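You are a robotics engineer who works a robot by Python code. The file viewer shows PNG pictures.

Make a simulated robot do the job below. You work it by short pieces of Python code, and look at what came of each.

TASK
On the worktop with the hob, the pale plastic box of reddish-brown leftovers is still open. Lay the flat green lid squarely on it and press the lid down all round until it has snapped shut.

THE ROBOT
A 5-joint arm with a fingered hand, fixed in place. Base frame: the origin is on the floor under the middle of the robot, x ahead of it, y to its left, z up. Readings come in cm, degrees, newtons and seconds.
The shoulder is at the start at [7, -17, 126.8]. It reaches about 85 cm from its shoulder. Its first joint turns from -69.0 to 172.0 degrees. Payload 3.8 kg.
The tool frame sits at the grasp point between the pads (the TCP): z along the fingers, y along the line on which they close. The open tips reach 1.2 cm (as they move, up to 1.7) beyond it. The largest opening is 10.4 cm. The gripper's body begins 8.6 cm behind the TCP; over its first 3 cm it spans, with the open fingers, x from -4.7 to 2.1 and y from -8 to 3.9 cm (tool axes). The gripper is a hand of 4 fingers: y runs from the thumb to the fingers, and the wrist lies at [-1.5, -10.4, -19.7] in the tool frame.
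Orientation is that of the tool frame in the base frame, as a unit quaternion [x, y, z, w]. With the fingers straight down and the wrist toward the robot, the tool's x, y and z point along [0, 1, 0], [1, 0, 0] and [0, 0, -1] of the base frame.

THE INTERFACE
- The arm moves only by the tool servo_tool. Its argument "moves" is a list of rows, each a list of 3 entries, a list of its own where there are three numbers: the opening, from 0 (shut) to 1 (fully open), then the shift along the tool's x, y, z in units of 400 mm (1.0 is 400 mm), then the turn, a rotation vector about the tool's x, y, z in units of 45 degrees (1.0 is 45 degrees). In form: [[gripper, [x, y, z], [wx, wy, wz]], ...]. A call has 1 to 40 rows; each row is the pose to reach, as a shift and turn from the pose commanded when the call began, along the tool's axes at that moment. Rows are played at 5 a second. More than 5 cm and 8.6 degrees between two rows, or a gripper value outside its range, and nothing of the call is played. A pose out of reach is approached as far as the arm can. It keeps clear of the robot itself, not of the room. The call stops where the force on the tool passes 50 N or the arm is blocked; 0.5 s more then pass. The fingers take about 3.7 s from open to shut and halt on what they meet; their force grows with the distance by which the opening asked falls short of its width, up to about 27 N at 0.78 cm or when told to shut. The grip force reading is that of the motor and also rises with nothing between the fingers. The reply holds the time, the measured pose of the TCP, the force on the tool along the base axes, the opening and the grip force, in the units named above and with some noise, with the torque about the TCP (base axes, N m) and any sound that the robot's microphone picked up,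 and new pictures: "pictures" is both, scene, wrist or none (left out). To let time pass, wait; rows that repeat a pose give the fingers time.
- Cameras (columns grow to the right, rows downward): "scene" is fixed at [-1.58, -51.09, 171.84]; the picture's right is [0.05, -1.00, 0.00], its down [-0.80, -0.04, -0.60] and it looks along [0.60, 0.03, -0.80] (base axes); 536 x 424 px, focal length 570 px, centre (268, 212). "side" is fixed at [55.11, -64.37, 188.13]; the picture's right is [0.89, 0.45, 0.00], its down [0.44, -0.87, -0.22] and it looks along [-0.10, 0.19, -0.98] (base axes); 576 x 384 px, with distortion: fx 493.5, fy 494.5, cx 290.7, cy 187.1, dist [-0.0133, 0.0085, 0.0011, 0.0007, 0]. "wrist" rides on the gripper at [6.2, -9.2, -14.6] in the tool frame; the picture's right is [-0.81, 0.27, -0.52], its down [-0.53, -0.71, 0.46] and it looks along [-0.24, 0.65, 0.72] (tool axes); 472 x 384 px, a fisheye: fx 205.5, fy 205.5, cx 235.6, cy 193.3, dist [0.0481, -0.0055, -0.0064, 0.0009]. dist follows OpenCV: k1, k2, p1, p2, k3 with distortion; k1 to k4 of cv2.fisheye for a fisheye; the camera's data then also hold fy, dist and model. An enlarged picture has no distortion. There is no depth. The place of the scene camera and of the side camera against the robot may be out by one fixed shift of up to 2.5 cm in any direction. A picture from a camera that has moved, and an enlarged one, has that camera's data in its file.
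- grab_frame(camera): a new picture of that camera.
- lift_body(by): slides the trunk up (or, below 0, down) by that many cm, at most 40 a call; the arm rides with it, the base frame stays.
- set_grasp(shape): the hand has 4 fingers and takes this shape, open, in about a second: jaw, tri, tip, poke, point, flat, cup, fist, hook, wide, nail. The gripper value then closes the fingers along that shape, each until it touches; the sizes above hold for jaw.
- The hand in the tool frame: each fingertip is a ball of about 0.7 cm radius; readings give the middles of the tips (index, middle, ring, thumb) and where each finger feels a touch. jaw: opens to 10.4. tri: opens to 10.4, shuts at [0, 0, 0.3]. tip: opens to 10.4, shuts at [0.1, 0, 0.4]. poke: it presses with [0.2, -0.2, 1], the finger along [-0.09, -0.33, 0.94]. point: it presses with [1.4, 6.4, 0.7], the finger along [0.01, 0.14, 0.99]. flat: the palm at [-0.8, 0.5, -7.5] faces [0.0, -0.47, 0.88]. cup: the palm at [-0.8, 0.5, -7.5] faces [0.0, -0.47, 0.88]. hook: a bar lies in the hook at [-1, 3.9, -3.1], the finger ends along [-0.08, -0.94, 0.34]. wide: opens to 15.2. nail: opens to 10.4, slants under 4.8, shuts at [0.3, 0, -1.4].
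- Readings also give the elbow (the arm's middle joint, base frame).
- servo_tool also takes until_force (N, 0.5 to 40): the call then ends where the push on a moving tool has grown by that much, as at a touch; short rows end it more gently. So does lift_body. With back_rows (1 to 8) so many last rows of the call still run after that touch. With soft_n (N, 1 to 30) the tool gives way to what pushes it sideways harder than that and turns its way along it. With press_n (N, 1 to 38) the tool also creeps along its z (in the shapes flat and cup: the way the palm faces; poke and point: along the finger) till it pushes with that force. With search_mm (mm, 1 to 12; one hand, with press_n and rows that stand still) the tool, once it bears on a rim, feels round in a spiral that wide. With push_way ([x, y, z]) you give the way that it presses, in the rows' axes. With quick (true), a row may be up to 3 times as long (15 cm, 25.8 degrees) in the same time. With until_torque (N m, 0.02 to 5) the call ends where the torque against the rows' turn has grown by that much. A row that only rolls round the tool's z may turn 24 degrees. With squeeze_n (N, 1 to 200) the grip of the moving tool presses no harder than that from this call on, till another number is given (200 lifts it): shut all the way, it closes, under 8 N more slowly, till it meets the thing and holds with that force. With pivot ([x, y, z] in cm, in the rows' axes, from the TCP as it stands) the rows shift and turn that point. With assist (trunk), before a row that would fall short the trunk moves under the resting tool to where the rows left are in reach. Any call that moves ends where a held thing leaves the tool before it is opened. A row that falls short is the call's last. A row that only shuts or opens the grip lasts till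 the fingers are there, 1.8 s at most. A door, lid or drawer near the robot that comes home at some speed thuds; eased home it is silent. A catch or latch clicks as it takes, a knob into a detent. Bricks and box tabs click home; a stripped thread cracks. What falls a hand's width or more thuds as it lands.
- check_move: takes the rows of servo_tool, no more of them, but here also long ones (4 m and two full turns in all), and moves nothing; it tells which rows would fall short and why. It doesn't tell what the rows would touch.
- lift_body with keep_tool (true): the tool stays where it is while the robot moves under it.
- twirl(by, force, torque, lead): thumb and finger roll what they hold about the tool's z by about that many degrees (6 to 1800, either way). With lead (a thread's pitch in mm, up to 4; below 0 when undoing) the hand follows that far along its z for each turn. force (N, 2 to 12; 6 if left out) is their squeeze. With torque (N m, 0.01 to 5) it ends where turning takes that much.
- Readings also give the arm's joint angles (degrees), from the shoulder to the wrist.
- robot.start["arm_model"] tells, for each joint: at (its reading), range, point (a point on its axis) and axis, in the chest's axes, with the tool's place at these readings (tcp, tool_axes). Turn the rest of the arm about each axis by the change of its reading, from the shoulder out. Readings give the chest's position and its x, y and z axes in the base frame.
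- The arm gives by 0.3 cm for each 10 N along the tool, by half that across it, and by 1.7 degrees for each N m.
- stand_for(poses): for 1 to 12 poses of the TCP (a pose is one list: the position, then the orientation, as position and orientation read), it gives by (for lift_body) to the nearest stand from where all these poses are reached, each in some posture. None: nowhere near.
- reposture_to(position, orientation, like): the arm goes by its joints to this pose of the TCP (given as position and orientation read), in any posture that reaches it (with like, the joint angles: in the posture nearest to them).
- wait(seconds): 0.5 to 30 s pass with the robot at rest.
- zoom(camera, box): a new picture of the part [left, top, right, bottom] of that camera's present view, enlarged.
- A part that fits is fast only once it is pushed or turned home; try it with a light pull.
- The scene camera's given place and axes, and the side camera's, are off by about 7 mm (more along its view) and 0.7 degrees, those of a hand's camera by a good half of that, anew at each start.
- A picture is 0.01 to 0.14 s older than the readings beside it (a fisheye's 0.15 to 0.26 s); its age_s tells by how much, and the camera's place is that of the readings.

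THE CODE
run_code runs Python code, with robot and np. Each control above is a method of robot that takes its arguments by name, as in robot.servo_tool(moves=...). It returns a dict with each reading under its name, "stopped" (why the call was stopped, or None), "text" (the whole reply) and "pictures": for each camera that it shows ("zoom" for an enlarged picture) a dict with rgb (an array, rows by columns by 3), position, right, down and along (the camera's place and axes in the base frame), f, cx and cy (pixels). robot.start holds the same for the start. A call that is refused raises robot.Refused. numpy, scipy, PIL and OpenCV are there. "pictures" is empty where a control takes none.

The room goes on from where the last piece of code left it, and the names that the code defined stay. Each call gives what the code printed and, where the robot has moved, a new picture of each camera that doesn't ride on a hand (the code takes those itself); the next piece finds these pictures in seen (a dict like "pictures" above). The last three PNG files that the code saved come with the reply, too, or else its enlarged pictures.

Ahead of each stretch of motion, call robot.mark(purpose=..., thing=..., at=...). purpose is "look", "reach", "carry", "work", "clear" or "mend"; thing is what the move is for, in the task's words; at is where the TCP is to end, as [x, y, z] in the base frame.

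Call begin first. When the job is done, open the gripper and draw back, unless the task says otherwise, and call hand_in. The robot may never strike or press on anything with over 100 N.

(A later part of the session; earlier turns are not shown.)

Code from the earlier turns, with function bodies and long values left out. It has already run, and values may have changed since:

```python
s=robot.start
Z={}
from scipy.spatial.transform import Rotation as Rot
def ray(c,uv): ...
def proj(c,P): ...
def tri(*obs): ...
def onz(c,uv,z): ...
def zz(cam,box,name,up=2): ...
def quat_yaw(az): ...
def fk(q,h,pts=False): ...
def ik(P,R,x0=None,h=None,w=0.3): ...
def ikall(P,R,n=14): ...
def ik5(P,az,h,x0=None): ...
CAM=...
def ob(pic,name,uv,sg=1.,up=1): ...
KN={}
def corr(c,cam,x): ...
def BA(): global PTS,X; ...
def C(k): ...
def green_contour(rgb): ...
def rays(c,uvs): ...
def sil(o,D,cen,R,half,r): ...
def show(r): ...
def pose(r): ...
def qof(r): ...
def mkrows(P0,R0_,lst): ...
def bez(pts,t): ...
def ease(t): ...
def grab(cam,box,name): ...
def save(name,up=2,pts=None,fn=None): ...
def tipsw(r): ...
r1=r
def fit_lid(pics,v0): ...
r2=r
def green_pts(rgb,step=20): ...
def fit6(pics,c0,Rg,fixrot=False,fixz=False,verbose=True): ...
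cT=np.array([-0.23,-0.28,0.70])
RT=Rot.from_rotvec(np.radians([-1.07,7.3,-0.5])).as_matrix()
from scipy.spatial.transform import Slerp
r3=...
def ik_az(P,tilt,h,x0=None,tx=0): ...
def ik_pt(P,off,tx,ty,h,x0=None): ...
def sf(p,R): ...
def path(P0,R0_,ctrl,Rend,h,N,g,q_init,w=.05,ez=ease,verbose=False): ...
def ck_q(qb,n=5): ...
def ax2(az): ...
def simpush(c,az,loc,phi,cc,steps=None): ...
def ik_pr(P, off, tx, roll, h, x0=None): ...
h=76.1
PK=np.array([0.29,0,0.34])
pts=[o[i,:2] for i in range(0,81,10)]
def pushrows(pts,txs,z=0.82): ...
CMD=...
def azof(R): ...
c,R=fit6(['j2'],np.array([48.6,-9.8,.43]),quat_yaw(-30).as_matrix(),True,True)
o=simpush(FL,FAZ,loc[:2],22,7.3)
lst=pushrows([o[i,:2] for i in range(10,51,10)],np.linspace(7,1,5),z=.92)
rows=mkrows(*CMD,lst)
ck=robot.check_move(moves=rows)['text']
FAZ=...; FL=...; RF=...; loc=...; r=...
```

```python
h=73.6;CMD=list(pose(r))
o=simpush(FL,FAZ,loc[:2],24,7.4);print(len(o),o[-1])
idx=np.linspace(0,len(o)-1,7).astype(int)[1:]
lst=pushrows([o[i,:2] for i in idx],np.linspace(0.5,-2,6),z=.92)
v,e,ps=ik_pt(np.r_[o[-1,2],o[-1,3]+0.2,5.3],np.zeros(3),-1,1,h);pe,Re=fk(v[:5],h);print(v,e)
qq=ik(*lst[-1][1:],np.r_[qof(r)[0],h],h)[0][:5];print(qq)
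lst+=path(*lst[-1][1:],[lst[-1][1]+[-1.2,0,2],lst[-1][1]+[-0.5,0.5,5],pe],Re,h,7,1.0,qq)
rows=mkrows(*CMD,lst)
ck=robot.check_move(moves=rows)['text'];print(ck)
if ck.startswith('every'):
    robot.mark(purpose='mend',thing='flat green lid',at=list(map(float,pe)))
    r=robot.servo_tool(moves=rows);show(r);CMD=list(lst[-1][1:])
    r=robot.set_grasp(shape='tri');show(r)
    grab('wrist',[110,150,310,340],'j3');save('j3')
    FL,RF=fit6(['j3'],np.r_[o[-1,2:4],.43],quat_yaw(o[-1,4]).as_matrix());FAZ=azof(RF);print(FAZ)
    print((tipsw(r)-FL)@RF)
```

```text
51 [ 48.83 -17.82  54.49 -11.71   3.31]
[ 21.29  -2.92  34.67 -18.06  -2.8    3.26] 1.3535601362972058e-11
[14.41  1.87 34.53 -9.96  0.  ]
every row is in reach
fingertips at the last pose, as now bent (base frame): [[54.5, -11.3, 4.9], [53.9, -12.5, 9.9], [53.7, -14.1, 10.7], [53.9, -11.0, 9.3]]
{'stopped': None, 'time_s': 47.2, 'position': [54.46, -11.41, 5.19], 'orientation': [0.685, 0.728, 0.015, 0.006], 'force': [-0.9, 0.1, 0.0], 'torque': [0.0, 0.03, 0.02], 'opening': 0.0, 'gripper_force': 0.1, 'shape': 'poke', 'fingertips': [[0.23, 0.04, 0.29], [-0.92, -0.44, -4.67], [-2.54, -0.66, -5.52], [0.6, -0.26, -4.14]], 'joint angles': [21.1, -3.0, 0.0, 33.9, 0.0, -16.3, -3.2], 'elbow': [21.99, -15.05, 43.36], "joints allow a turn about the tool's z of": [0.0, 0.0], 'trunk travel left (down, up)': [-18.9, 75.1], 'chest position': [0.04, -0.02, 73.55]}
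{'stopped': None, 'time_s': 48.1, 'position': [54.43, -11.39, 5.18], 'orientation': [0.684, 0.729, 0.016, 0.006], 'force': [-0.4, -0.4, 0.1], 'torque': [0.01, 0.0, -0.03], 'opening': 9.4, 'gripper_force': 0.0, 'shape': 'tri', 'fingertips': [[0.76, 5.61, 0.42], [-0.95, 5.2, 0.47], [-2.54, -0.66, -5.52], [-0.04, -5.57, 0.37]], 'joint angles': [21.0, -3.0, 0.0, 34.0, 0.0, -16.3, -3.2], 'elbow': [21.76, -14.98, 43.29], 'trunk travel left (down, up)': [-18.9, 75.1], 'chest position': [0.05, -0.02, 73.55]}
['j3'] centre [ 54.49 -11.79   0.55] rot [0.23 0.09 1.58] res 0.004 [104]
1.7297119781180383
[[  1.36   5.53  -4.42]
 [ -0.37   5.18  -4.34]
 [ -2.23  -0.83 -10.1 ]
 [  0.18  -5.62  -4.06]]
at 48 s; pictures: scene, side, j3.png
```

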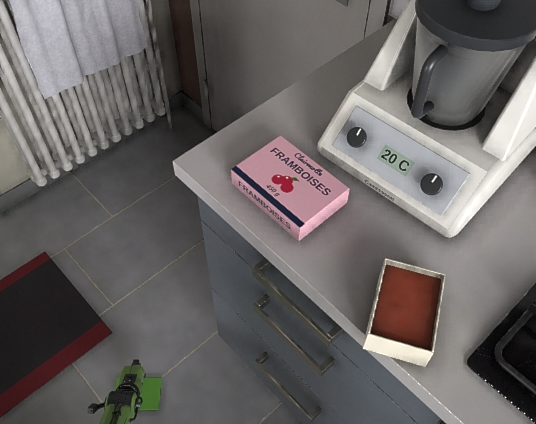

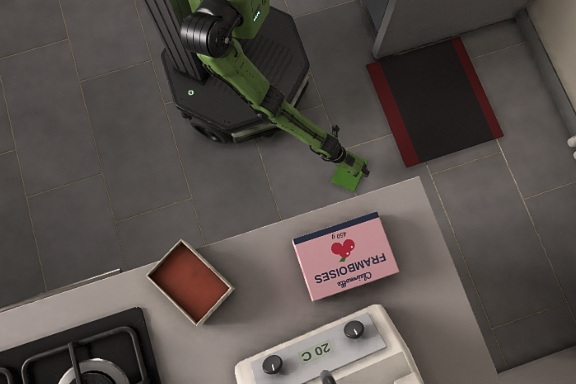

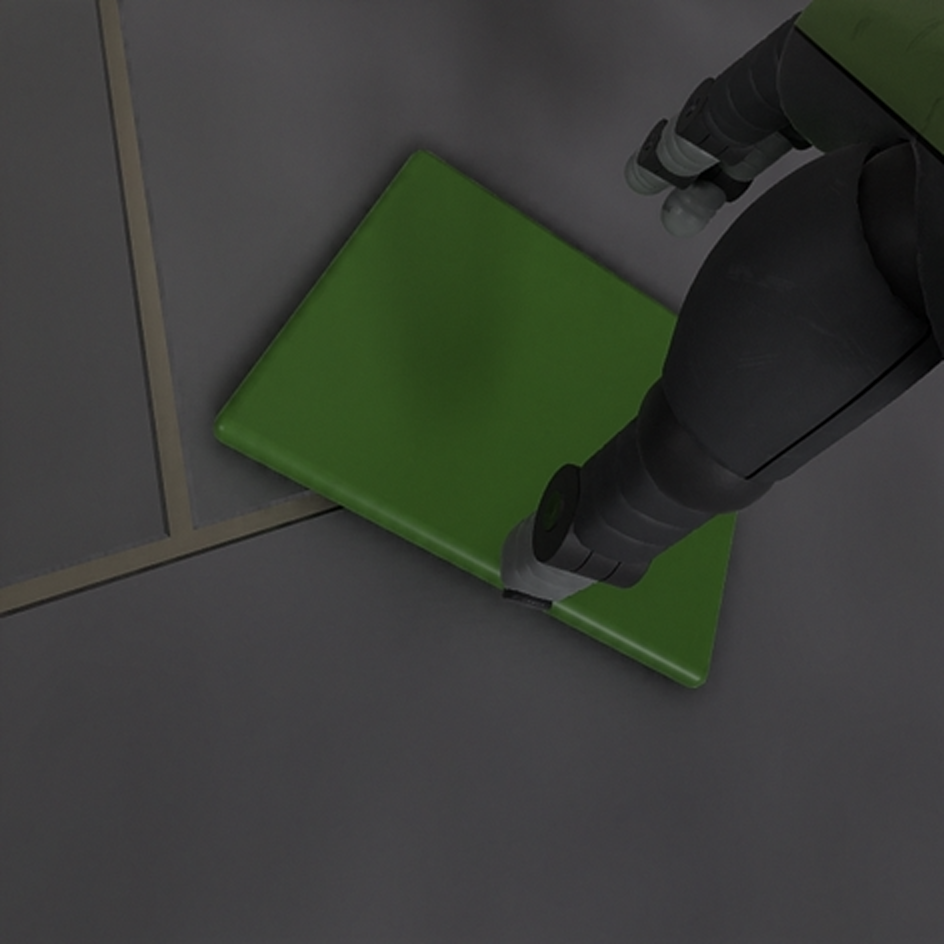

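```python
def rel(r,az):
    P,R=pose(r);return np.degrees(Rot.from_matrix(quat_yaw(az).as_matrix().T@R).as_rotvec())
print(rel(r,FAZ))
Pm,Rm=pose(r)
v,e,ps=ik_pt(np.r_[FL[0]+.08,FL[1]+0.15,4.9],np.zeros(3),-0.6,1.2,h);pe,Re=fk(v[:5],h);print(v,e)
rows=mkrows(Pm,Rm,[(1.0,pe,Re)]*2)
r=robot.servo_tool(moves=rows);show(r);print(rel(r,FAZ))
r=robot.lift_body(by=-2.5);show(r);print(rel(r,FAZ))
grab('wrist',[110,150,310,340],'j3')
FL,RF=fit6(['j3'],FL,quat_yaw(FAZ).as_matrix());FAZ=azof(RF);print(FAZ)
print((tipsw(r)-FL)@RF);save('j3',2,tipsw(r))
```

```text
[-1.8   0.78 -1.92]
[ 22.92  -2.78  30.99 -16.4   -2.23   2.84] 2.099319666253324e-11
{'stopped': None, 'time_s': 49.3, 'position': [54.62, -11.78, 4.93], 'orientation': [0.69, 0.724, 0.013, -0.003], 'force': [-0.1, -0.7, 0.1], 'torque': [-0.01, -0.03, -0.01], 'opening': 10.35, 'gripper_force': 0.0, 'shape': 'tri', 'fingertips': [[0.88, 5.87, 0.33], [-0.87, 5.91, 0.42], [-2.54, -0.66, -5.52], [-0.02, -5.99, 0.13]], 'joint angles': [22.8, -2.7, 0.0, 30.9, 0.0, -16.0, -2.1], 'elbow': [22.83, -14.99, 43.96], "joints allow a turn about the tool's z of": [0.0, 0.0], 'trunk travel left (down, up)': [-18.9, 75.1], 'chest position': [0.05, -0.02, 73.55]}
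[-0.83  1.28 -1.03]
{'stopped': None, 'time_s': 50.1, 'position': [54.67, -11.82, 2.36], 'orientation': [0.69, 0.724, 0.013, -0.003], 'force': [-0.3, 0.0, 0.2], 'torque': [-0.05, -0.02, 0.01], 'opening': 10.35, 'gripper_force': 0.0, 'shape': 'tri', 'fingertips': [[0.88, 5.87, 0.33], [-0.87, 5.91, 0.42], [-2.54, -0.66, -5.52], [-0.02, -5.99, 0.13]], 'joint angles': [22.5, -2.7, 0.0, 31.7, 0.0, -16.4, -2.1], 'elbow': [22.68, -14.97, 41.01], 'trunk travel left (down, up)': [-16.4, 77.6], 'chest position': [-0.07, -0.0, 71.07]}
[-0.83  1.28 -1.03]
['j3'] centre [ 54.68 -11.73   0.43] rot [ 0.47  0.29 -0.06] res 0.005 [115]
1.7895405923322145
[[ 0.9   5.83 -1.75]
 [-0.85  5.9  -1.63]
 [-2.73 -0.77 -7.39]
 [-0.2  -6.01 -1.66]]
at 50 s; pictures: scene, side, j3.png
```

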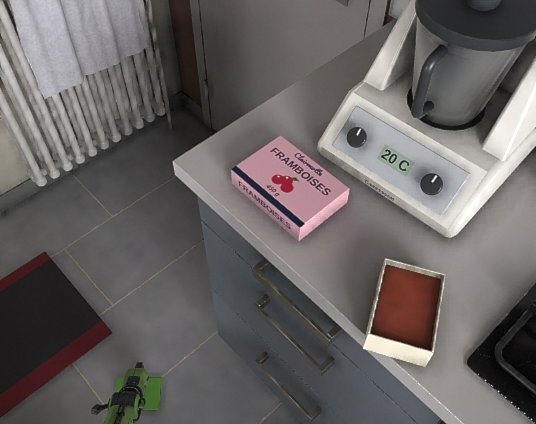

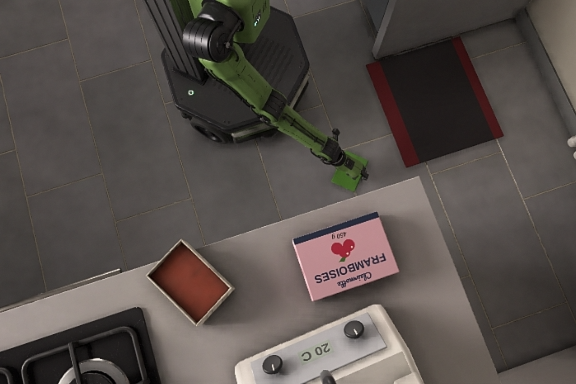

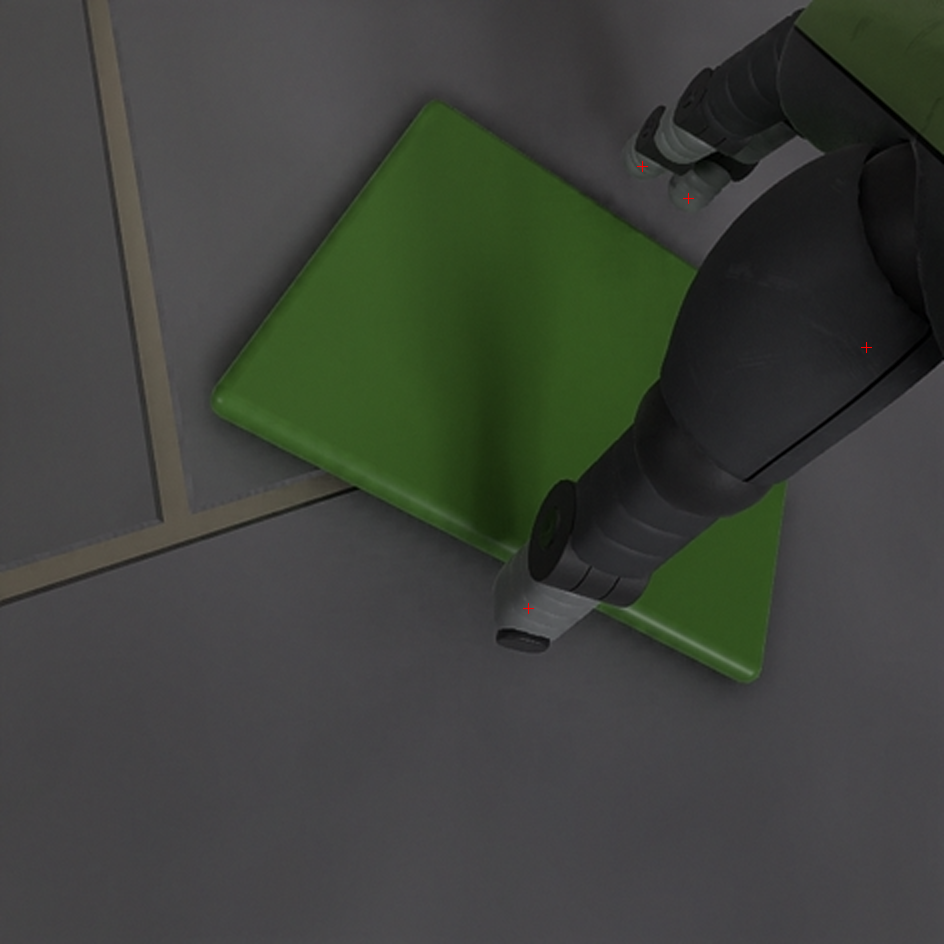

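```python
robot.mark(purpose='mend',thing='flat green lid',at=[54.67,-11.8,1.0])
r=robot.lift_body(by=-1.6,until_force=5);show(r);print(rel(r,FAZ))
print(tipsw(r))
def inhand(r,name='k1',verbose=True):
    global cT,RT
    grab('wrist',[110,150,310,340],name)
    P,R=pose(r)
    # put the picture's camera into the tool frame, so that pose noise drops out
    c=Z[name];A=np.stack([c['right'],c['down'],c['along']],1)
    Rt_=A@A_T.T;Pt_=np.array(c['position'])-Rt_@p_T
    cw,Rw=fit6([name],Pt_+Rt_@cT,Rot.from_matrix(Rt_@RT).as_matrix(),verbose=False)
    cT=Rt_.T@(cw-Pt_);RT=Rot.from_matrix(Rt_.T@Rw).as_matrix()
    print('t',r['time_s'],'lid in tool',np.round(cT,3).tolist(),np.degrees(Rot.from_matrix(RT).as_rotvec()),'tips in lid',((np.array(r['fingertips'])-cT)@RT)[[0,1,3]].round(2).tolist())
c=Z['w0'];Rs=Rot.from_quat(s['orientation']).as_matrix()
A_T=Rs.T@np.stack([c['right'],c['down'],c['along']],1);p_T=Rs.T@(np.array(c['position'])-s['position']);print(p_T)
for k,rr_ in[('w1',r1),('e3',r2)]:
    P_,R_=pose(rr_);print(R_.T@(Z[k]['position']-P_))
cT=np.array([0,0,.6]);RT=np.eye(3);inhand(r);save('k1')
```

```text
{'stopped': 'the force on the tool changed by as much as was asked; the commanded pose is now the measured one', 'time_s': 51.9, 'position': [54.72, -11.77, 0.98], 'orientation': [0.69, 0.723, 0.014, 0.0], 'force': [0.0, -0.3, 0.9], 'torque': [-0.01, -0.06, 0.01], 'opening': 10.35, 'gripper_force': 0.1, 'shape': 'tri', 'fingertips': [[0.88, 5.87, 0.33], [-0.87, 5.91, 0.42], [-2.54, -0.66, -5.52], [-0.02, -5.99, 0.13]], 'touch': [None, [-1.28, 6.14, 1.18], None, None], 'joint angles': [22.1, -2.7, 0.0, 32.6, 0.0, -16.5, -2.2], 'elbow': [22.3, -15.43, 39.33], 'trunk travel left (down, up)': [-14.9, 79.1], 'chest position': [-0.07, -0.05, 69.55]}
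[-1.15  1.12 -0.89]
[[ 60.55 -10.61   0.79]
 [ 60.67 -12.36   0.66]
 [ 54.07 -14.45   6.44]
 [ 48.74 -12.07   0.73]]
[  6.12  -9.24 -14.59]
[  6.26  -9.21 -14.53]
[  6.35  -9.19 -14.63]
t 51.9 lid in tool [-0.077, -0.1, 0.452] [ 1.92 -0.74  0.91] tips in lid [[1.05, 5.95, -0.33], [-0.7, 6.02, -0.22], [-0.04, -5.9, -0.12]]
at 52 s; pictures: scene, side, k1.png
```

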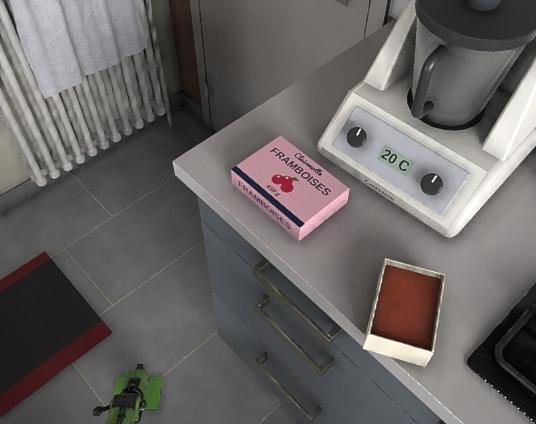

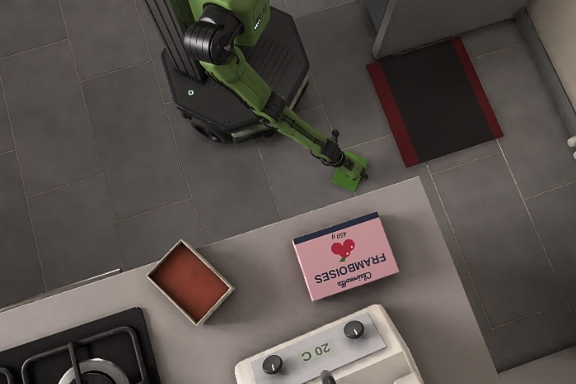

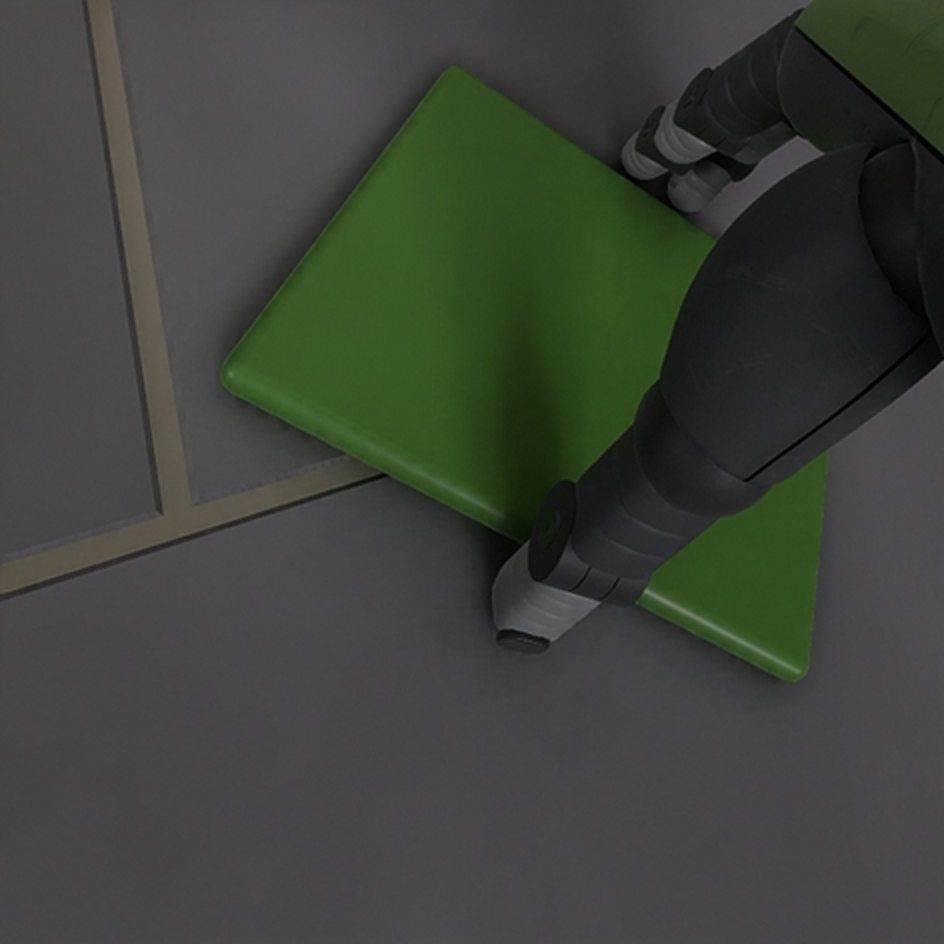

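```python
z3=[0,0,0]
r=robot.servo_tool(moves=[[1.0,z3,z3]]*2+[[0.0,z3,z3]]*3,press_n=5,squeeze_n=6);show(r);print(rel(r,FAZ));print(tipsw(r))
inhand(r);save('k1')
```

```text
{'stopped': None, 'time_s': 54.2, 'position': [54.82, -11.73, 1.07], 'orientation': [0.691, 0.723, 0.016, 0.002], 'force': [0.1, 1.4, 5.2], 'mean force': [-0.3, 0.36, 4.63], 'torque': [-0.01, -0.07, 0.06], 'opening': 9.19, 'gripper_force': 6.4, 'shape': 'tri', 'fingertips': [[0.9, 5.41, 0.39], [-0.98, 5.53, 0.27], [-2.52, -0.62, -6.22], [-0.03, -5.71, 0.24]], 'touch': [[0.92, 4.92, 0.22], [-1.01, 5.43, 0.82], None, [-0.05, -5.25, 0.22]], 'joint angles': [23.0, -2.7, 0.0, 30.7, 0.0, -15.3, -2.2], 'elbow': [22.82, -15.44, 39.37], "joints allow a turn about the tool's z of": [0.0, 0.0], 'trunk travel left (down, up)': [-14.9, 79.1], 'chest position': [-0.1, -0.04, 69.55]}
[-1.48  1.11 -0.8 ]
[[ 60.19 -10.58   0.84]
 [ 60.39 -12.45   0.92]
 [ 54.16 -14.4    7.22]
 [ 49.13 -12.01   0.68]]
t 54.2 lid in tool [-0.065, -0.043, 0.374] [ 1.99 -0.68  0.32] tips in lid [[0.99, 5.44, -0.19], [-0.89, 5.57, -0.29], [0.0, -5.67, 0.06]]
at 54 s; pictures: scene, side, k1.png
```

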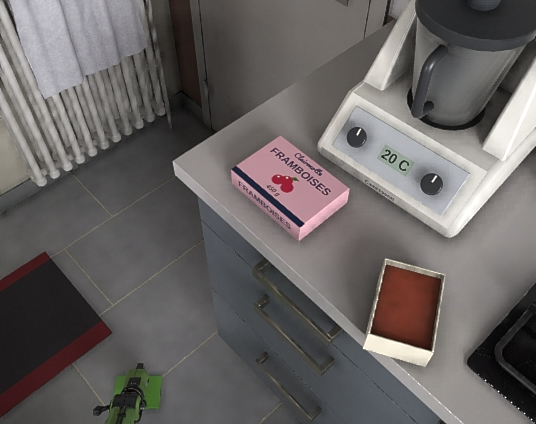

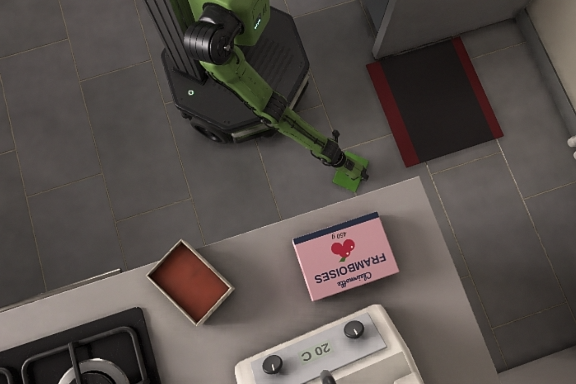

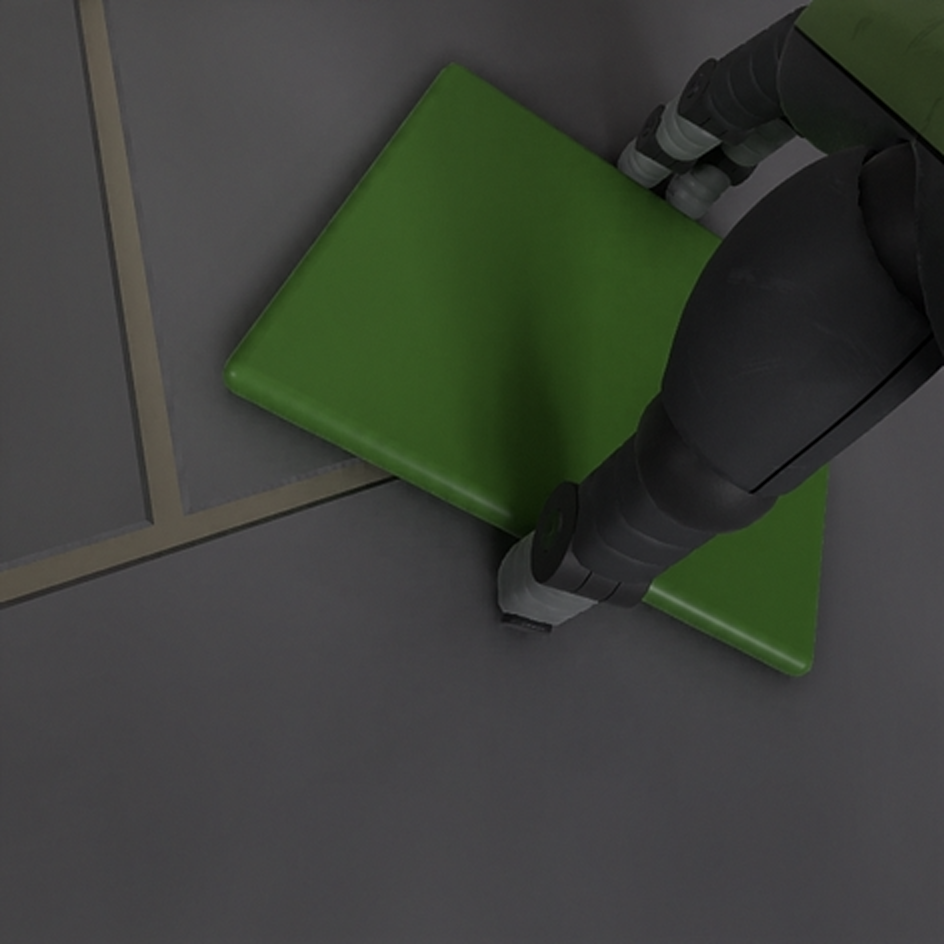

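```python
robot.mark(purpose='carry',thing='flat green lid',at=[37.6,-71.4,96.7])
r=robot.lift_body(by=2.5);show(r);inhand(r)
r=robot.wait(seconds=1.5);show(r);inhand(r);save('k1')
```

```text
{'stopped': None, 'time_s': 55.0, 'position': [54.77, -11.87, 3.37], 'orientation': [0.69, 0.723, 0.015, 0.0], 'force': [0.2, 0.8, 0.5], 'torque': [-0.04, -0.03, 0.01], 'opening': 9.19, 'gripper_force': 5.8, 'shape': 'tri', 'fingertips': [[0.9, 5.41, 0.39], [-0.92, 5.37, 0.44], [-2.49, -0.5, -6.47], [-0.03, -5.71, 0.24]], 'touch': [[0.92, 4.87, 0.15], [-0.89, 4.93, 0.33], None, [0.01, -5.1, 0.02]], 'joint angles': [23.6, -2.7, 0.0, 28.9, 0.0, -14.4, -2.1], 'elbow': [23.19, -15.54, 42.43], 'trunk travel left (down, up)': [-17.4, 76.6], 'chest position': [-0.01, -0.04, 72.29]}
t 55.0 lid in tool [-0.092, -0.054, 0.386] [ 1.94 -0.79  0.5 ] tips in lid [[1.04, 5.45, -0.19], [-0.78, 5.43, -0.12], [0.01, -5.66, 0.04]]
{'stopped': None, 'time_s': 56.5, 'position': [54.78, -11.87, 3.32], 'orientation': [0.69, 0.723, 0.014, 0.0], 'force': [-0.8, -1.2, 0.6], 'mean force': [-0.16, 0.1, -0.36], 'torque': [-0.01, -0.02, 0.02], 'opening': 9.19, 'gripper_force': 5.7, 'shape': 'tri', 'fingertips': [[0.9, 5.41, 0.39], [-0.92, 5.37, 0.44], [-2.49, -0.5, -6.47], [-0.03, -5.71, 0.24]], 'touch': [[0.88, 4.86, 0.21], [-0.93, 4.86, 0.33], None, [-0.06, -5.11, -0.02]], 'joint angles': [23.5, -2.7, 0.0, 29.1, 0.0, -14.5, -2.1], 'elbow': [23.18, -15.51, 42.34], 'trunk travel left (down, up)': [-17.4, 76.6], 'chest position': [0.04, -0.06, 72.09]}
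t 56.5 lid in tool [-0.091, -0.052, 0.387] [ 1.9  -0.82  0.51] tips in lid [[1.04, 5.45, -0.19], [-0.78, 5.43, -0.12], [0.01, -5.66, 0.04]]
at 57 s; pictures: scene, side, k1.png
```

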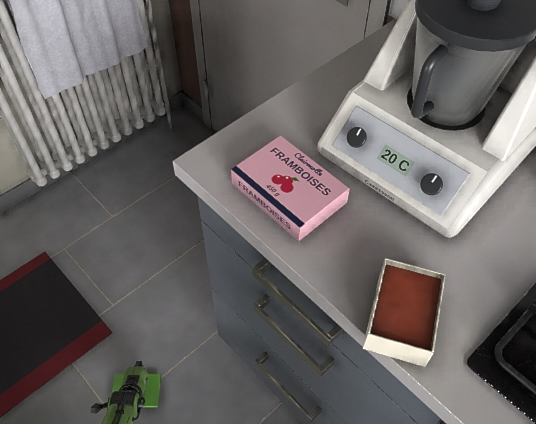

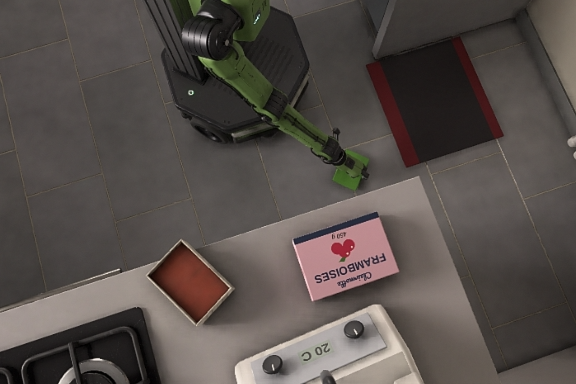

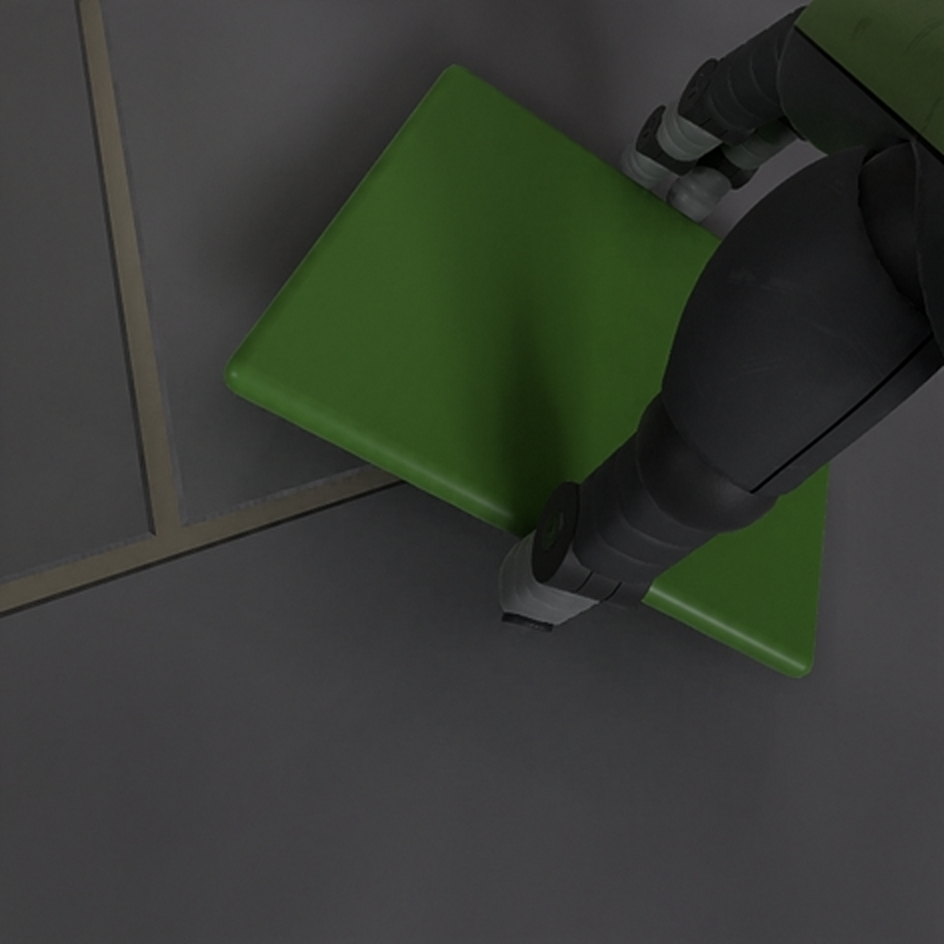

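```python
r=robot.lift_body(by=40);show(r);inhand(r)
if not r['stopped'] and abs(cT[2]-0.387)<0.06:
    r=robot.lift_body(by=36.3);show(r);inhand(r)
save('k1')
```

```text
{'stopped': None, 'time_s': 61.8, 'position': [54.63, -11.72, 43.2], 'orientation': [0.69, 0.723, 0.015, -0.001], 'force': [0.4, 0.8, 0.1], 'torque': [0.0, 0.02, 0.02], 'opening': 9.25, 'gripper_force': 6.0, 'shape': 'tri', 'fingertips': [[0.9, 5.41, 0.39], [-0.83, 5.43, 0.27], [-2.55, -0.37, -6.55], [-0.11, -5.67, 0.19]], 'touch': [[0.89, 4.92, 0.27], [-0.96, 4.92, 0.34], None, [-0.08, -5.02, -0.01]], 'joint angles': [23.5, -2.7, 0.0, 28.9, 0.0, -14.3, -2.1], 'elbow': [23.28, -15.68, 82.4], 'trunk travel left (down, up)': [-57.4, 36.6], 'chest position': [-0.0, -0.06, 112.15]}
t 61.8 lid in tool [-0.127, -0.127, 0.397] [ 1.51 -2.69  0.49] tips in lid [[1.07, 5.53, -0.2], [-0.66, 5.56, -0.24], [-0.04, -5.55, -0.06]]
{'stopped': None, 'time_s': 66.7, 'position': [54.61, -11.75, 79.43], 'orientation': [0.69, 0.723, 0.016, 0.0], 'force': [-0.1, 0.0, 0.4], 'torque': [0.01, 0.0, 0.01], 'opening': 9.19, 'gripper_force': 6.4, 'shape': 'tri', 'fingertips': [[0.9, 5.41, 0.39], [-0.83, 5.43, 0.27], [-2.55, -0.37, -6.55], [-0.11, -5.67, 0.19]], 'touch': [[0.91, 4.91, 0.33], [-0.88, 4.96, 0.36], None, [-0.06, -5.09, -0.02]], 'joint angles': [23.6, -2.7, 0.0, 28.6, 0.0, -14.1, -2.1], 'elbow': [23.19, -15.23, 118.58], 'trunk travel left (down, up)': [-93.7, 0.3], 'chest position': [-0.07, 0.04, 148.57]}
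t 66.7 lid in tool [-0.101, -0.142, 0.362] [ 1.41 -0.38  0.42] tips in lid [[1.04, 5.54, -0.12], [-0.69, 5.57, -0.22], [-0.05, -5.53, -0.04]]
at 67 s; pictures: scene, side, k1.png
```

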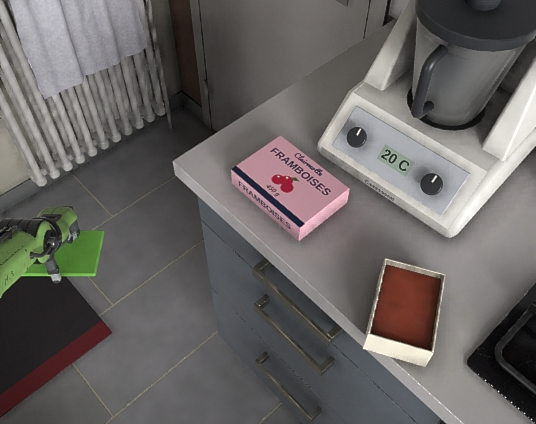

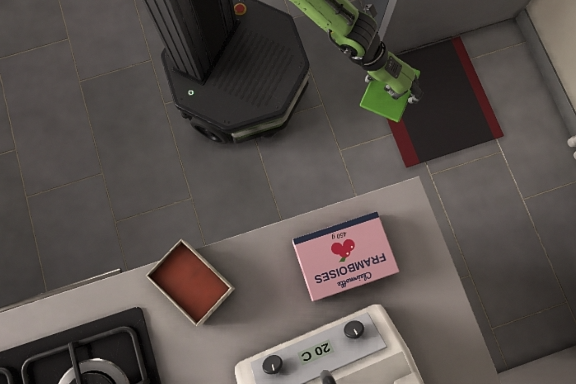

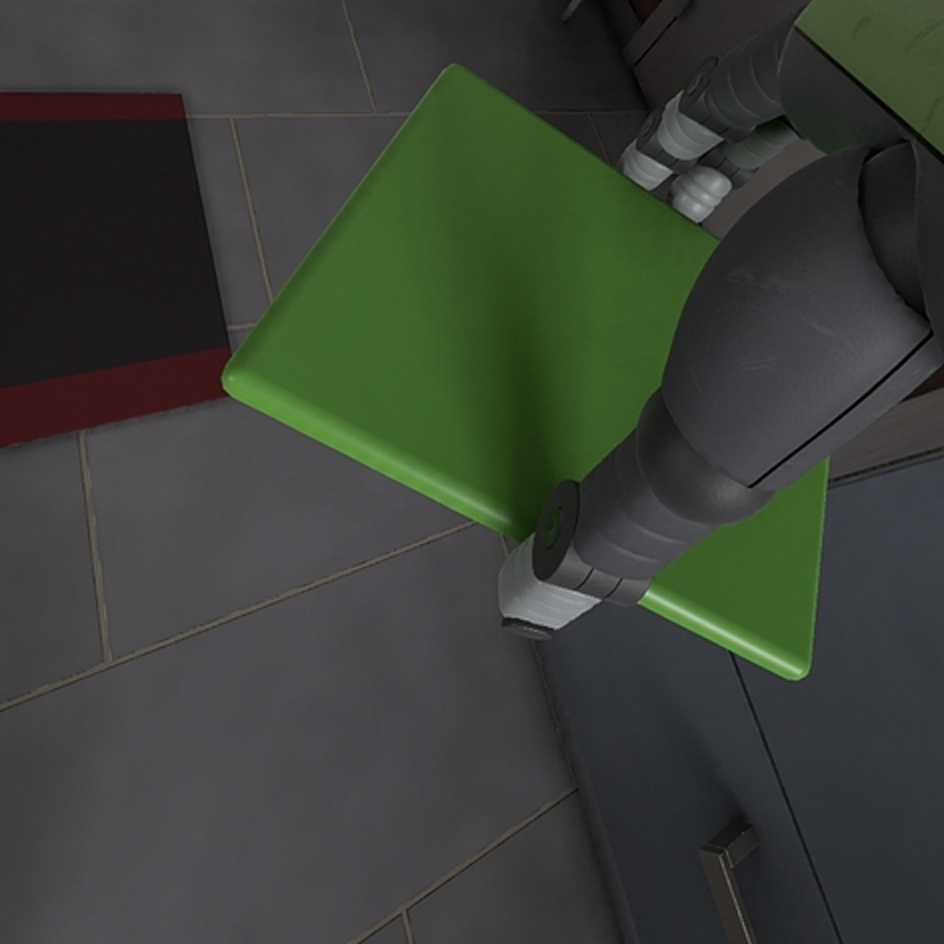

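```python
ob('f3','b0',(383,364),2,2);ob('f3','b1',(521,177),2,2);ob('f3','b3',(677,617),2,2);ob('f3','e0',(316,397),2,2);ob('f3','e3',(585,617),2,2)
t3=tipsw(r3)
for i in range(4):KN[f't3_{i}']=t3[i]
ob('f1','t3_2',(700,241),3,2);ob('f1','t3_3',(255,106),3,2)
BA()
Bx=np.array([PTS[f'b{i}'] for i in range(4)]);BC=Bx.mean(0)
d=Bx[0]-Bx[3]+Bx[1]-Bx[2];BAZ=np.degrees(np.arctan2(d[1],d[0]))-90;Rb=quat_yaw(BAZ).as_matrix();print(BC,BAZ)
inhand(r)
h=148.5
Rp=Rb@RT.T;Pp=BC+[0,0,0.42]-Rp@cT
print(Pp,ik(Pp,Rp,np.array([33,45,20,-55,80,148.])))
Ph=Pp+[0,0,2.5]
xx,ep,er=ik(Ph,Rp,np.array([33,45,20,-55,80,148.]),h,w=.05);print(xx,ep,er)
pe,Re=fk(xx[:5],h);az_e=azof(Re);rv=np.degrees(Rot.from_matrix(quat_yaw(az_e).as_matrix().T@Re).as_rotvec());print(az_e,rv)
Pn,Rn=pose(r);rv0=rel(r,azof(Rn));v=np.r_[qof(r)[0],3];lst=[];N=34
for i in range(1,N+1):
    t=i/N;t=.15*t+.85*t*t*(3-2*t)
    P=bez([Pn,[55,-12,102],[52,-36,108],[41,-68,104],Ph],t)
    tt=rv0+(rv-rv0)*t
    v,e,ps=ik_pt(P,np.zeros(3),tt[0],tt[1]-5*np.sin(np.pi*t**2),h,v);p,R=fk(v[:5],h)
    if i==N:p,R=pe,Re
    lst.append((0.0,p,R));print(p,v,round(e,2),'past edge',round((99.8-(p[0]-p[1]))/1.414,1))
rows=mkrows(Pn,Rn,lst)
print(robot.check_move(moves=rows)['text'])
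print(max(np.degrees(Rot.from_matrix(a[2].T@b[2]).magnitude()) for a,b in zip(lst,lst[1:])))
```

```text
b2 p1 [ 0.04 -1.56]
sd_box b0 [-4.78  0.81]
c3 t1_1 [-1.1   3.13]
f3 b0 [-5.81  0.43]
f3 b3 [-3.35 -0.87]
[[ 0.03  0.33  0.56]
 [-0.3   0.51  0.42]
 [ 0.08  0.06 -0.77]
 [ 0.11  0.11 -0.38]
 [-0.02  0.14  0.14]
 [ 0.18 -0.2  -0.12]
 [-0.23 -0.95 -1.18]]
b0 [ 44.86 -68.5   95.93] [0.06 0.08 0.09]
b1 [ 42.44 -77.33  95.91] [0.08 0.1  0.09]
b2 [ 29.91 -73.8   95.91] [0.08 0.09 0.09]
b3 [ 32.36 -64.97  95.93] [0.07 0.07 0.09]
e0 [ 44.88 -68.51  91.15] [0.06 0.08 0.1 ]
e3 [ 32.34 -64.97  91.14] [0.07 0.07 0.1 ]
m0 [73.38  0.39  0.37] [0.38 0.38 0.48]
m1 [102.65  29.21   0.57] [0.46 0.48 0.48]
p0 [ 62.64 -43.53  94.97] [0.05 0.05 0.09]
p1 [ 71.04 -51.91  94.97] [0.07 0.06 0.09]
p2 [ 59.11 -63.87  94.98] [0.06 0.07 0.09]
p3 [ 50.71 -55.52  94.95] [0.04 0.05 0.08]
q0 [ 62.63 -43.51  91.17] [0.06 0.06 0.1 ]
q1 [ 71.05 -51.92  91.17] [0.08 0.07 0.1 ]
q2 [ 59.1  -63.88  91.15] [0.07 0.07 0.1 ]
q3 [ 50.71 -55.52  91.16] [0.05 0.06 0.1 ]
wc [ 67.47 -32.3   91.16] [0.08 0.09 0.1 ]
[ 37.39 -71.15  95.92] -105.74625942038978
t 66.7 lid in tool [-0.093, -0.202, 0.336] [ 1.38 -0.37  0.42] tips in lid [[1.03, 5.6, -0.09], [-0.7, 5.63, -0.2], [-0.06, -5.47, -0.01]]
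[ 37.43 -71.36  96.68] (array([ 30.53,  45.28,  23.53, -55.92,  80.88, 147.29]), array([-0.,  0.,  0.]), array([ 0., -0.,  0.]))
[ 29.74  45.86  27.34 -60.65  80.75 148.  ] [ 0.01 -0.01 -0.01] [-0.14  1.53 -0.76]
-106.05112353528766 [-1.94 -1.08  0.02]
[ 54.62 -11.76  80.02] [ 21.92  -2.7   32.96 -16.63  -2.02   2.58] 0.0 past edge 23.6
[ 54.63 -11.81  80.96] [ 19.59  -2.73  39.28 -20.62  -2.18   2.61] 0.0 past edge 23.6
[ 54.64 -11.93  82.21] [ 17.3   -2.73  45.97 -25.01  -2.3    2.6 ] 0.0 past edge 23.5
[ 54.63 -12.15  83.71] [ 15.19  -2.64  52.65 -29.57  -2.32   2.5 ] 0.0 past edge 23.3
[ 54.61 -12.53  85.41] [ 13.33  -2.43  59.14 -34.17  -2.17   2.25] 0.0 past edge 23.1
[ 54.56 -13.12  87.24] [ 11.72  -2.03  65.37 -38.75  -1.76   1.77] 0.0 past edge 22.7
[ 54.46 -13.94  89.16] [ 10.36  -1.36  71.25 -43.23  -0.97   0.99] 0.0 past edge 22.2
[ 54.31 -15.05  91.09] [  9.22  -0.36  76.76 -47.57   0.29  -0.18] 0.0 past edge 21.5
[ 54.1  -16.48  93.  ] [  8.28   1.05  81.84 -51.7    2.13  -1.82] 0.0 past edge 20.7
[ 53.81 -18.23  94.84] [  7.49   2.93  86.46 -55.6    4.64  -4.02] 0.0 past edge 19.6
[ 53.43 -20.31  96.56] [  6.83   5.32  90.55 -59.24   7.9   -6.84] 0.0 past edge 18.4
[ 52.97 -22.73  98.14] [  6.25   8.24  94.05 -62.61  11.96 -10.33] 0.0 past edge 17.0
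[ 52.41 -25.45  99.54] [  5.73  11.65  96.87 -65.7   16.82 -14.53] 0.0 past edge 15.5
[ 51.75 -28.46 100.75] [  5.25  15.49  98.92 -68.56  22.43 -19.47] 0.0 past edge 13.9
[ 51.   -31.71 101.76] [  4.85  19.61 100.11 -71.25  28.7  -25.18] 0.0 past edge 12.1
[ 50.17 -35.14 102.57] [  4.57  23.81 100.35 -73.85  35.48 -31.68] 0.0 past edge 10.3
[ 49.25 -38.69 103.16] [  4.54  27.86  99.52 -76.45  42.58 -39.03] 0.0 past edge 8.4
[ 48.28 -42.31 103.56] [  4.92  31.51  97.53 -79.15  49.77 -47.25] 0.0 past edge 6.5
[ 47.25 -45.91 103.78] [  5.91  34.56  94.26 -81.94  56.83 -56.32] 0.0 past edge 4.7
[ 46.21 -49.43 103.83] [  7.65  36.95  89.62 -84.65  63.52 -66.07] 0.0 past edge 2.9
[ 45.15 -52.81 103.74] [ 10.16  38.72  83.61 -86.91  69.6  -76.09] 0.0 past edge 1.3
[ 44.11 -55.98 103.52] [ 13.28  40.03  76.45 -88.21  74.78 -85.63] 0.0 past edge -0.2
[ 43.11 -58.89 103.21] [ 16.61  41.1   68.68 -88.08  78.69 -93.73] 0.0 past edge -1.6
[ 42.16 -61.5  102.82] [ 19.69  42.06  61.05 -86.37  81.07 -99.62] 0.0 past edge -2.7
[ 41.28 -63.78 102.38] [  22.26   42.95   54.15  -83.41   82.1  -103.23] 0.0 past edge -3.7
[ 40.48 -65.72 101.91] [  24.28   43.74   48.15  -79.77   82.2  -105.11] 0.0 past edge -4.5
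[ 39.77 -67.32 101.43] [  25.86   44.4    43.04  -75.92   81.85 -105.92] 0.0 past edge -5.2
[ 39.17 -68.59 100.96] [  27.09   44.92   38.75  -72.22   81.36 -106.15] 0.0 past edge -5.6
[ 38.66 -69.56 100.53] [  28.04   45.3    35.23  -68.92   80.93 -106.14] 0.0 past edge -6.0
[ 38.25 -70.27 100.13] [  28.73   45.56   32.44  -66.14   80.64 -106.06] 0.0 past edge -6.2
[ 37.93 -70.76  99.79] [  29.21   45.72   30.34  -63.96   80.54 -106.01] 0.0 past edge -6.3
[ 37.69 -71.08  99.51] [  29.5    45.81   28.85  -62.37   80.58 -106.03] 0.0 past edge -6.3
[ 37.52 -71.26  99.31] [  29.65   45.85   27.9   -61.32   80.7  -106.09] 0.0 past edge -6.4
[ 37.44 -71.37  99.18] [  29.72   45.86   27.38  -60.73   80.81 -106.15] 0.0 past edge -6.4
every row is in reach
fingertips at the last pose, as now bent (base frame): [[37.0, -76.8, 99.3], [35.2, -76.3, 99.4], [35.5, -70.1, 106.1], [39.1, -65.9, 99.1]]
10.023937561376183
at 67 s; pictures: scene, side, 280_zoom.png
```

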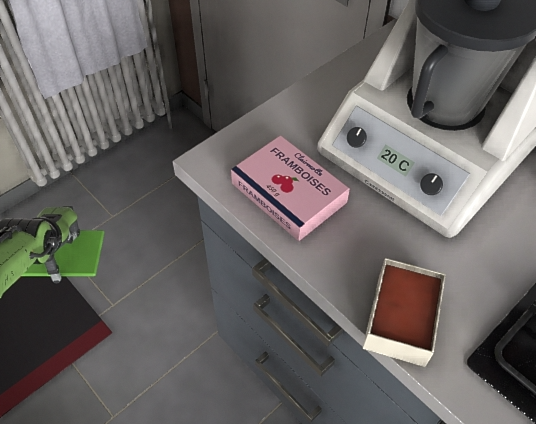

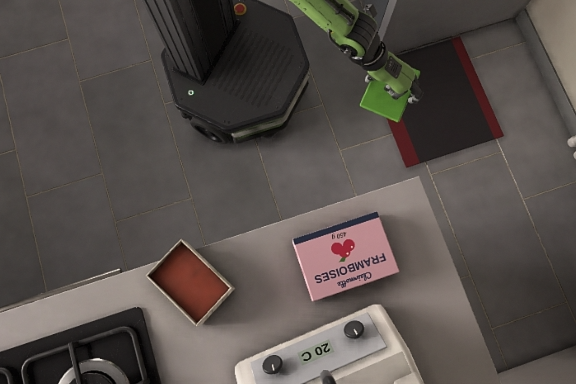

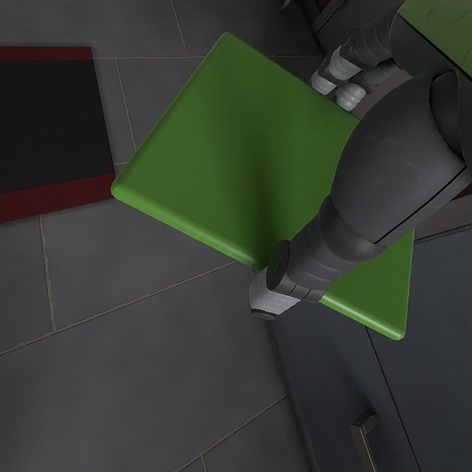

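```python
def retime(P0,R0_,lst,N,wdeg=.7,ez=None):
    Ps=np.array([P0]+[l[1] for l in lst]);Rs=Rot.from_matrix([R0_]+[l[2] for l in lst]);gs=[lst[0][0]]+[l[0] for l in lst]
    d=np.hypot(np.linalg.norm(np.diff(Ps,axis=0),axis=1),wdeg*np.degrees((Rs[:-1].inv()*Rs[1:]).magnitude()))+1e-6
    S=np.r_[0,np.cumsum(d)];S/=S[-1];sl=Slerp(S,Rs)
    k=max(2,N//6);vel=np.minimum(1,np.minimum(np.arange(1,N+1),np.arange(N,0,-1))/(k+.5));T=np.cumsum(vel)/vel.sum()
    return [(np.interp(t,S,gs),np.array([np.interp(t,S,Ps[:,j]) for j in range(3)]),sl(min(t,1)).as_matrix()) for t in T]
l2=retime(Pn,Rn,lst,32);rows=mkrows(Pn,Rn,l2)
print(max(np.degrees(Rot.from_matrix(a[2].T@b[2]).magnitude()) for a,b in zip(l2,l2[1:])))
ck=robot.check_move(moves=rows)['text'];print(ck)
if ck.startswith('every'):
    robot.mark(purpose='carry',thing='flat green lid',at=list(map(float,Pp)))
    r=robot.servo_tool(moves=rows);show(r);CMD=list(l2[-1][1:])
    inhand(r)
    grab('scene',[335,230,485,375],'m1');grab('side',[125,220,250,335],'m2');save('m1');save('m2');save('k1',2,[PTS[k] for k in['b0','b3','e0','e3']])
```

```text
5.332114602607733
every row is in reach
fingertips at the last pose, as now bent (base frame): [[37.0, -76.8, 99.3], [35.2, -76.3, 99.4], [35.5, -70.1, 106.1], [39.1, -65.9, 99.1]]
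{'stopped': None, 'time_s': 73.5, 'position': [37.36, -71.39, 99.41], 'orientation': [0.99, -0.139, -0.013, 0.018], 'force': [-0.9, 0.4, -0.1], 'torque': [-0.02, -0.04, -0.01], 'opening': 9.18, 'gripper_force': 6.1, 'shape': 'tri', 'fingertips': [[0.9, 5.41, 0.39], [-0.82, 5.44, 0.4], [-2.55, -0.37, -6.55], [-0.11, -5.67, 0.19]], 'touch': [[0.94, 4.95, 0.16], [-0.8, 4.89, 0.45], None, [0.06, -5.12, 0.0]], 'joint angles': [29.3, 46.0, 0.0, 28.5, 0.0, -61.5, 80.7], 'elbow': [20.96, -41.33, 129.45], "joints allow a turn about the tool's z of": [0.0, 0.0], 'trunk travel left (down, up)': [-93.7, 0.3], 'chest position': [-0.07, 0.01, 148.54]}
t 73.5 lid in tool [-0.093, -0.157, 0.32] [2.11 1.37 0.31] tips in lid [[1.02, 5.56, -0.11], [-0.7, 5.6, -0.14], [-0.05, -5.51, 0.07]]
at 73 s; pictures: scene, side, m1.png, m2.png, k1.png
```

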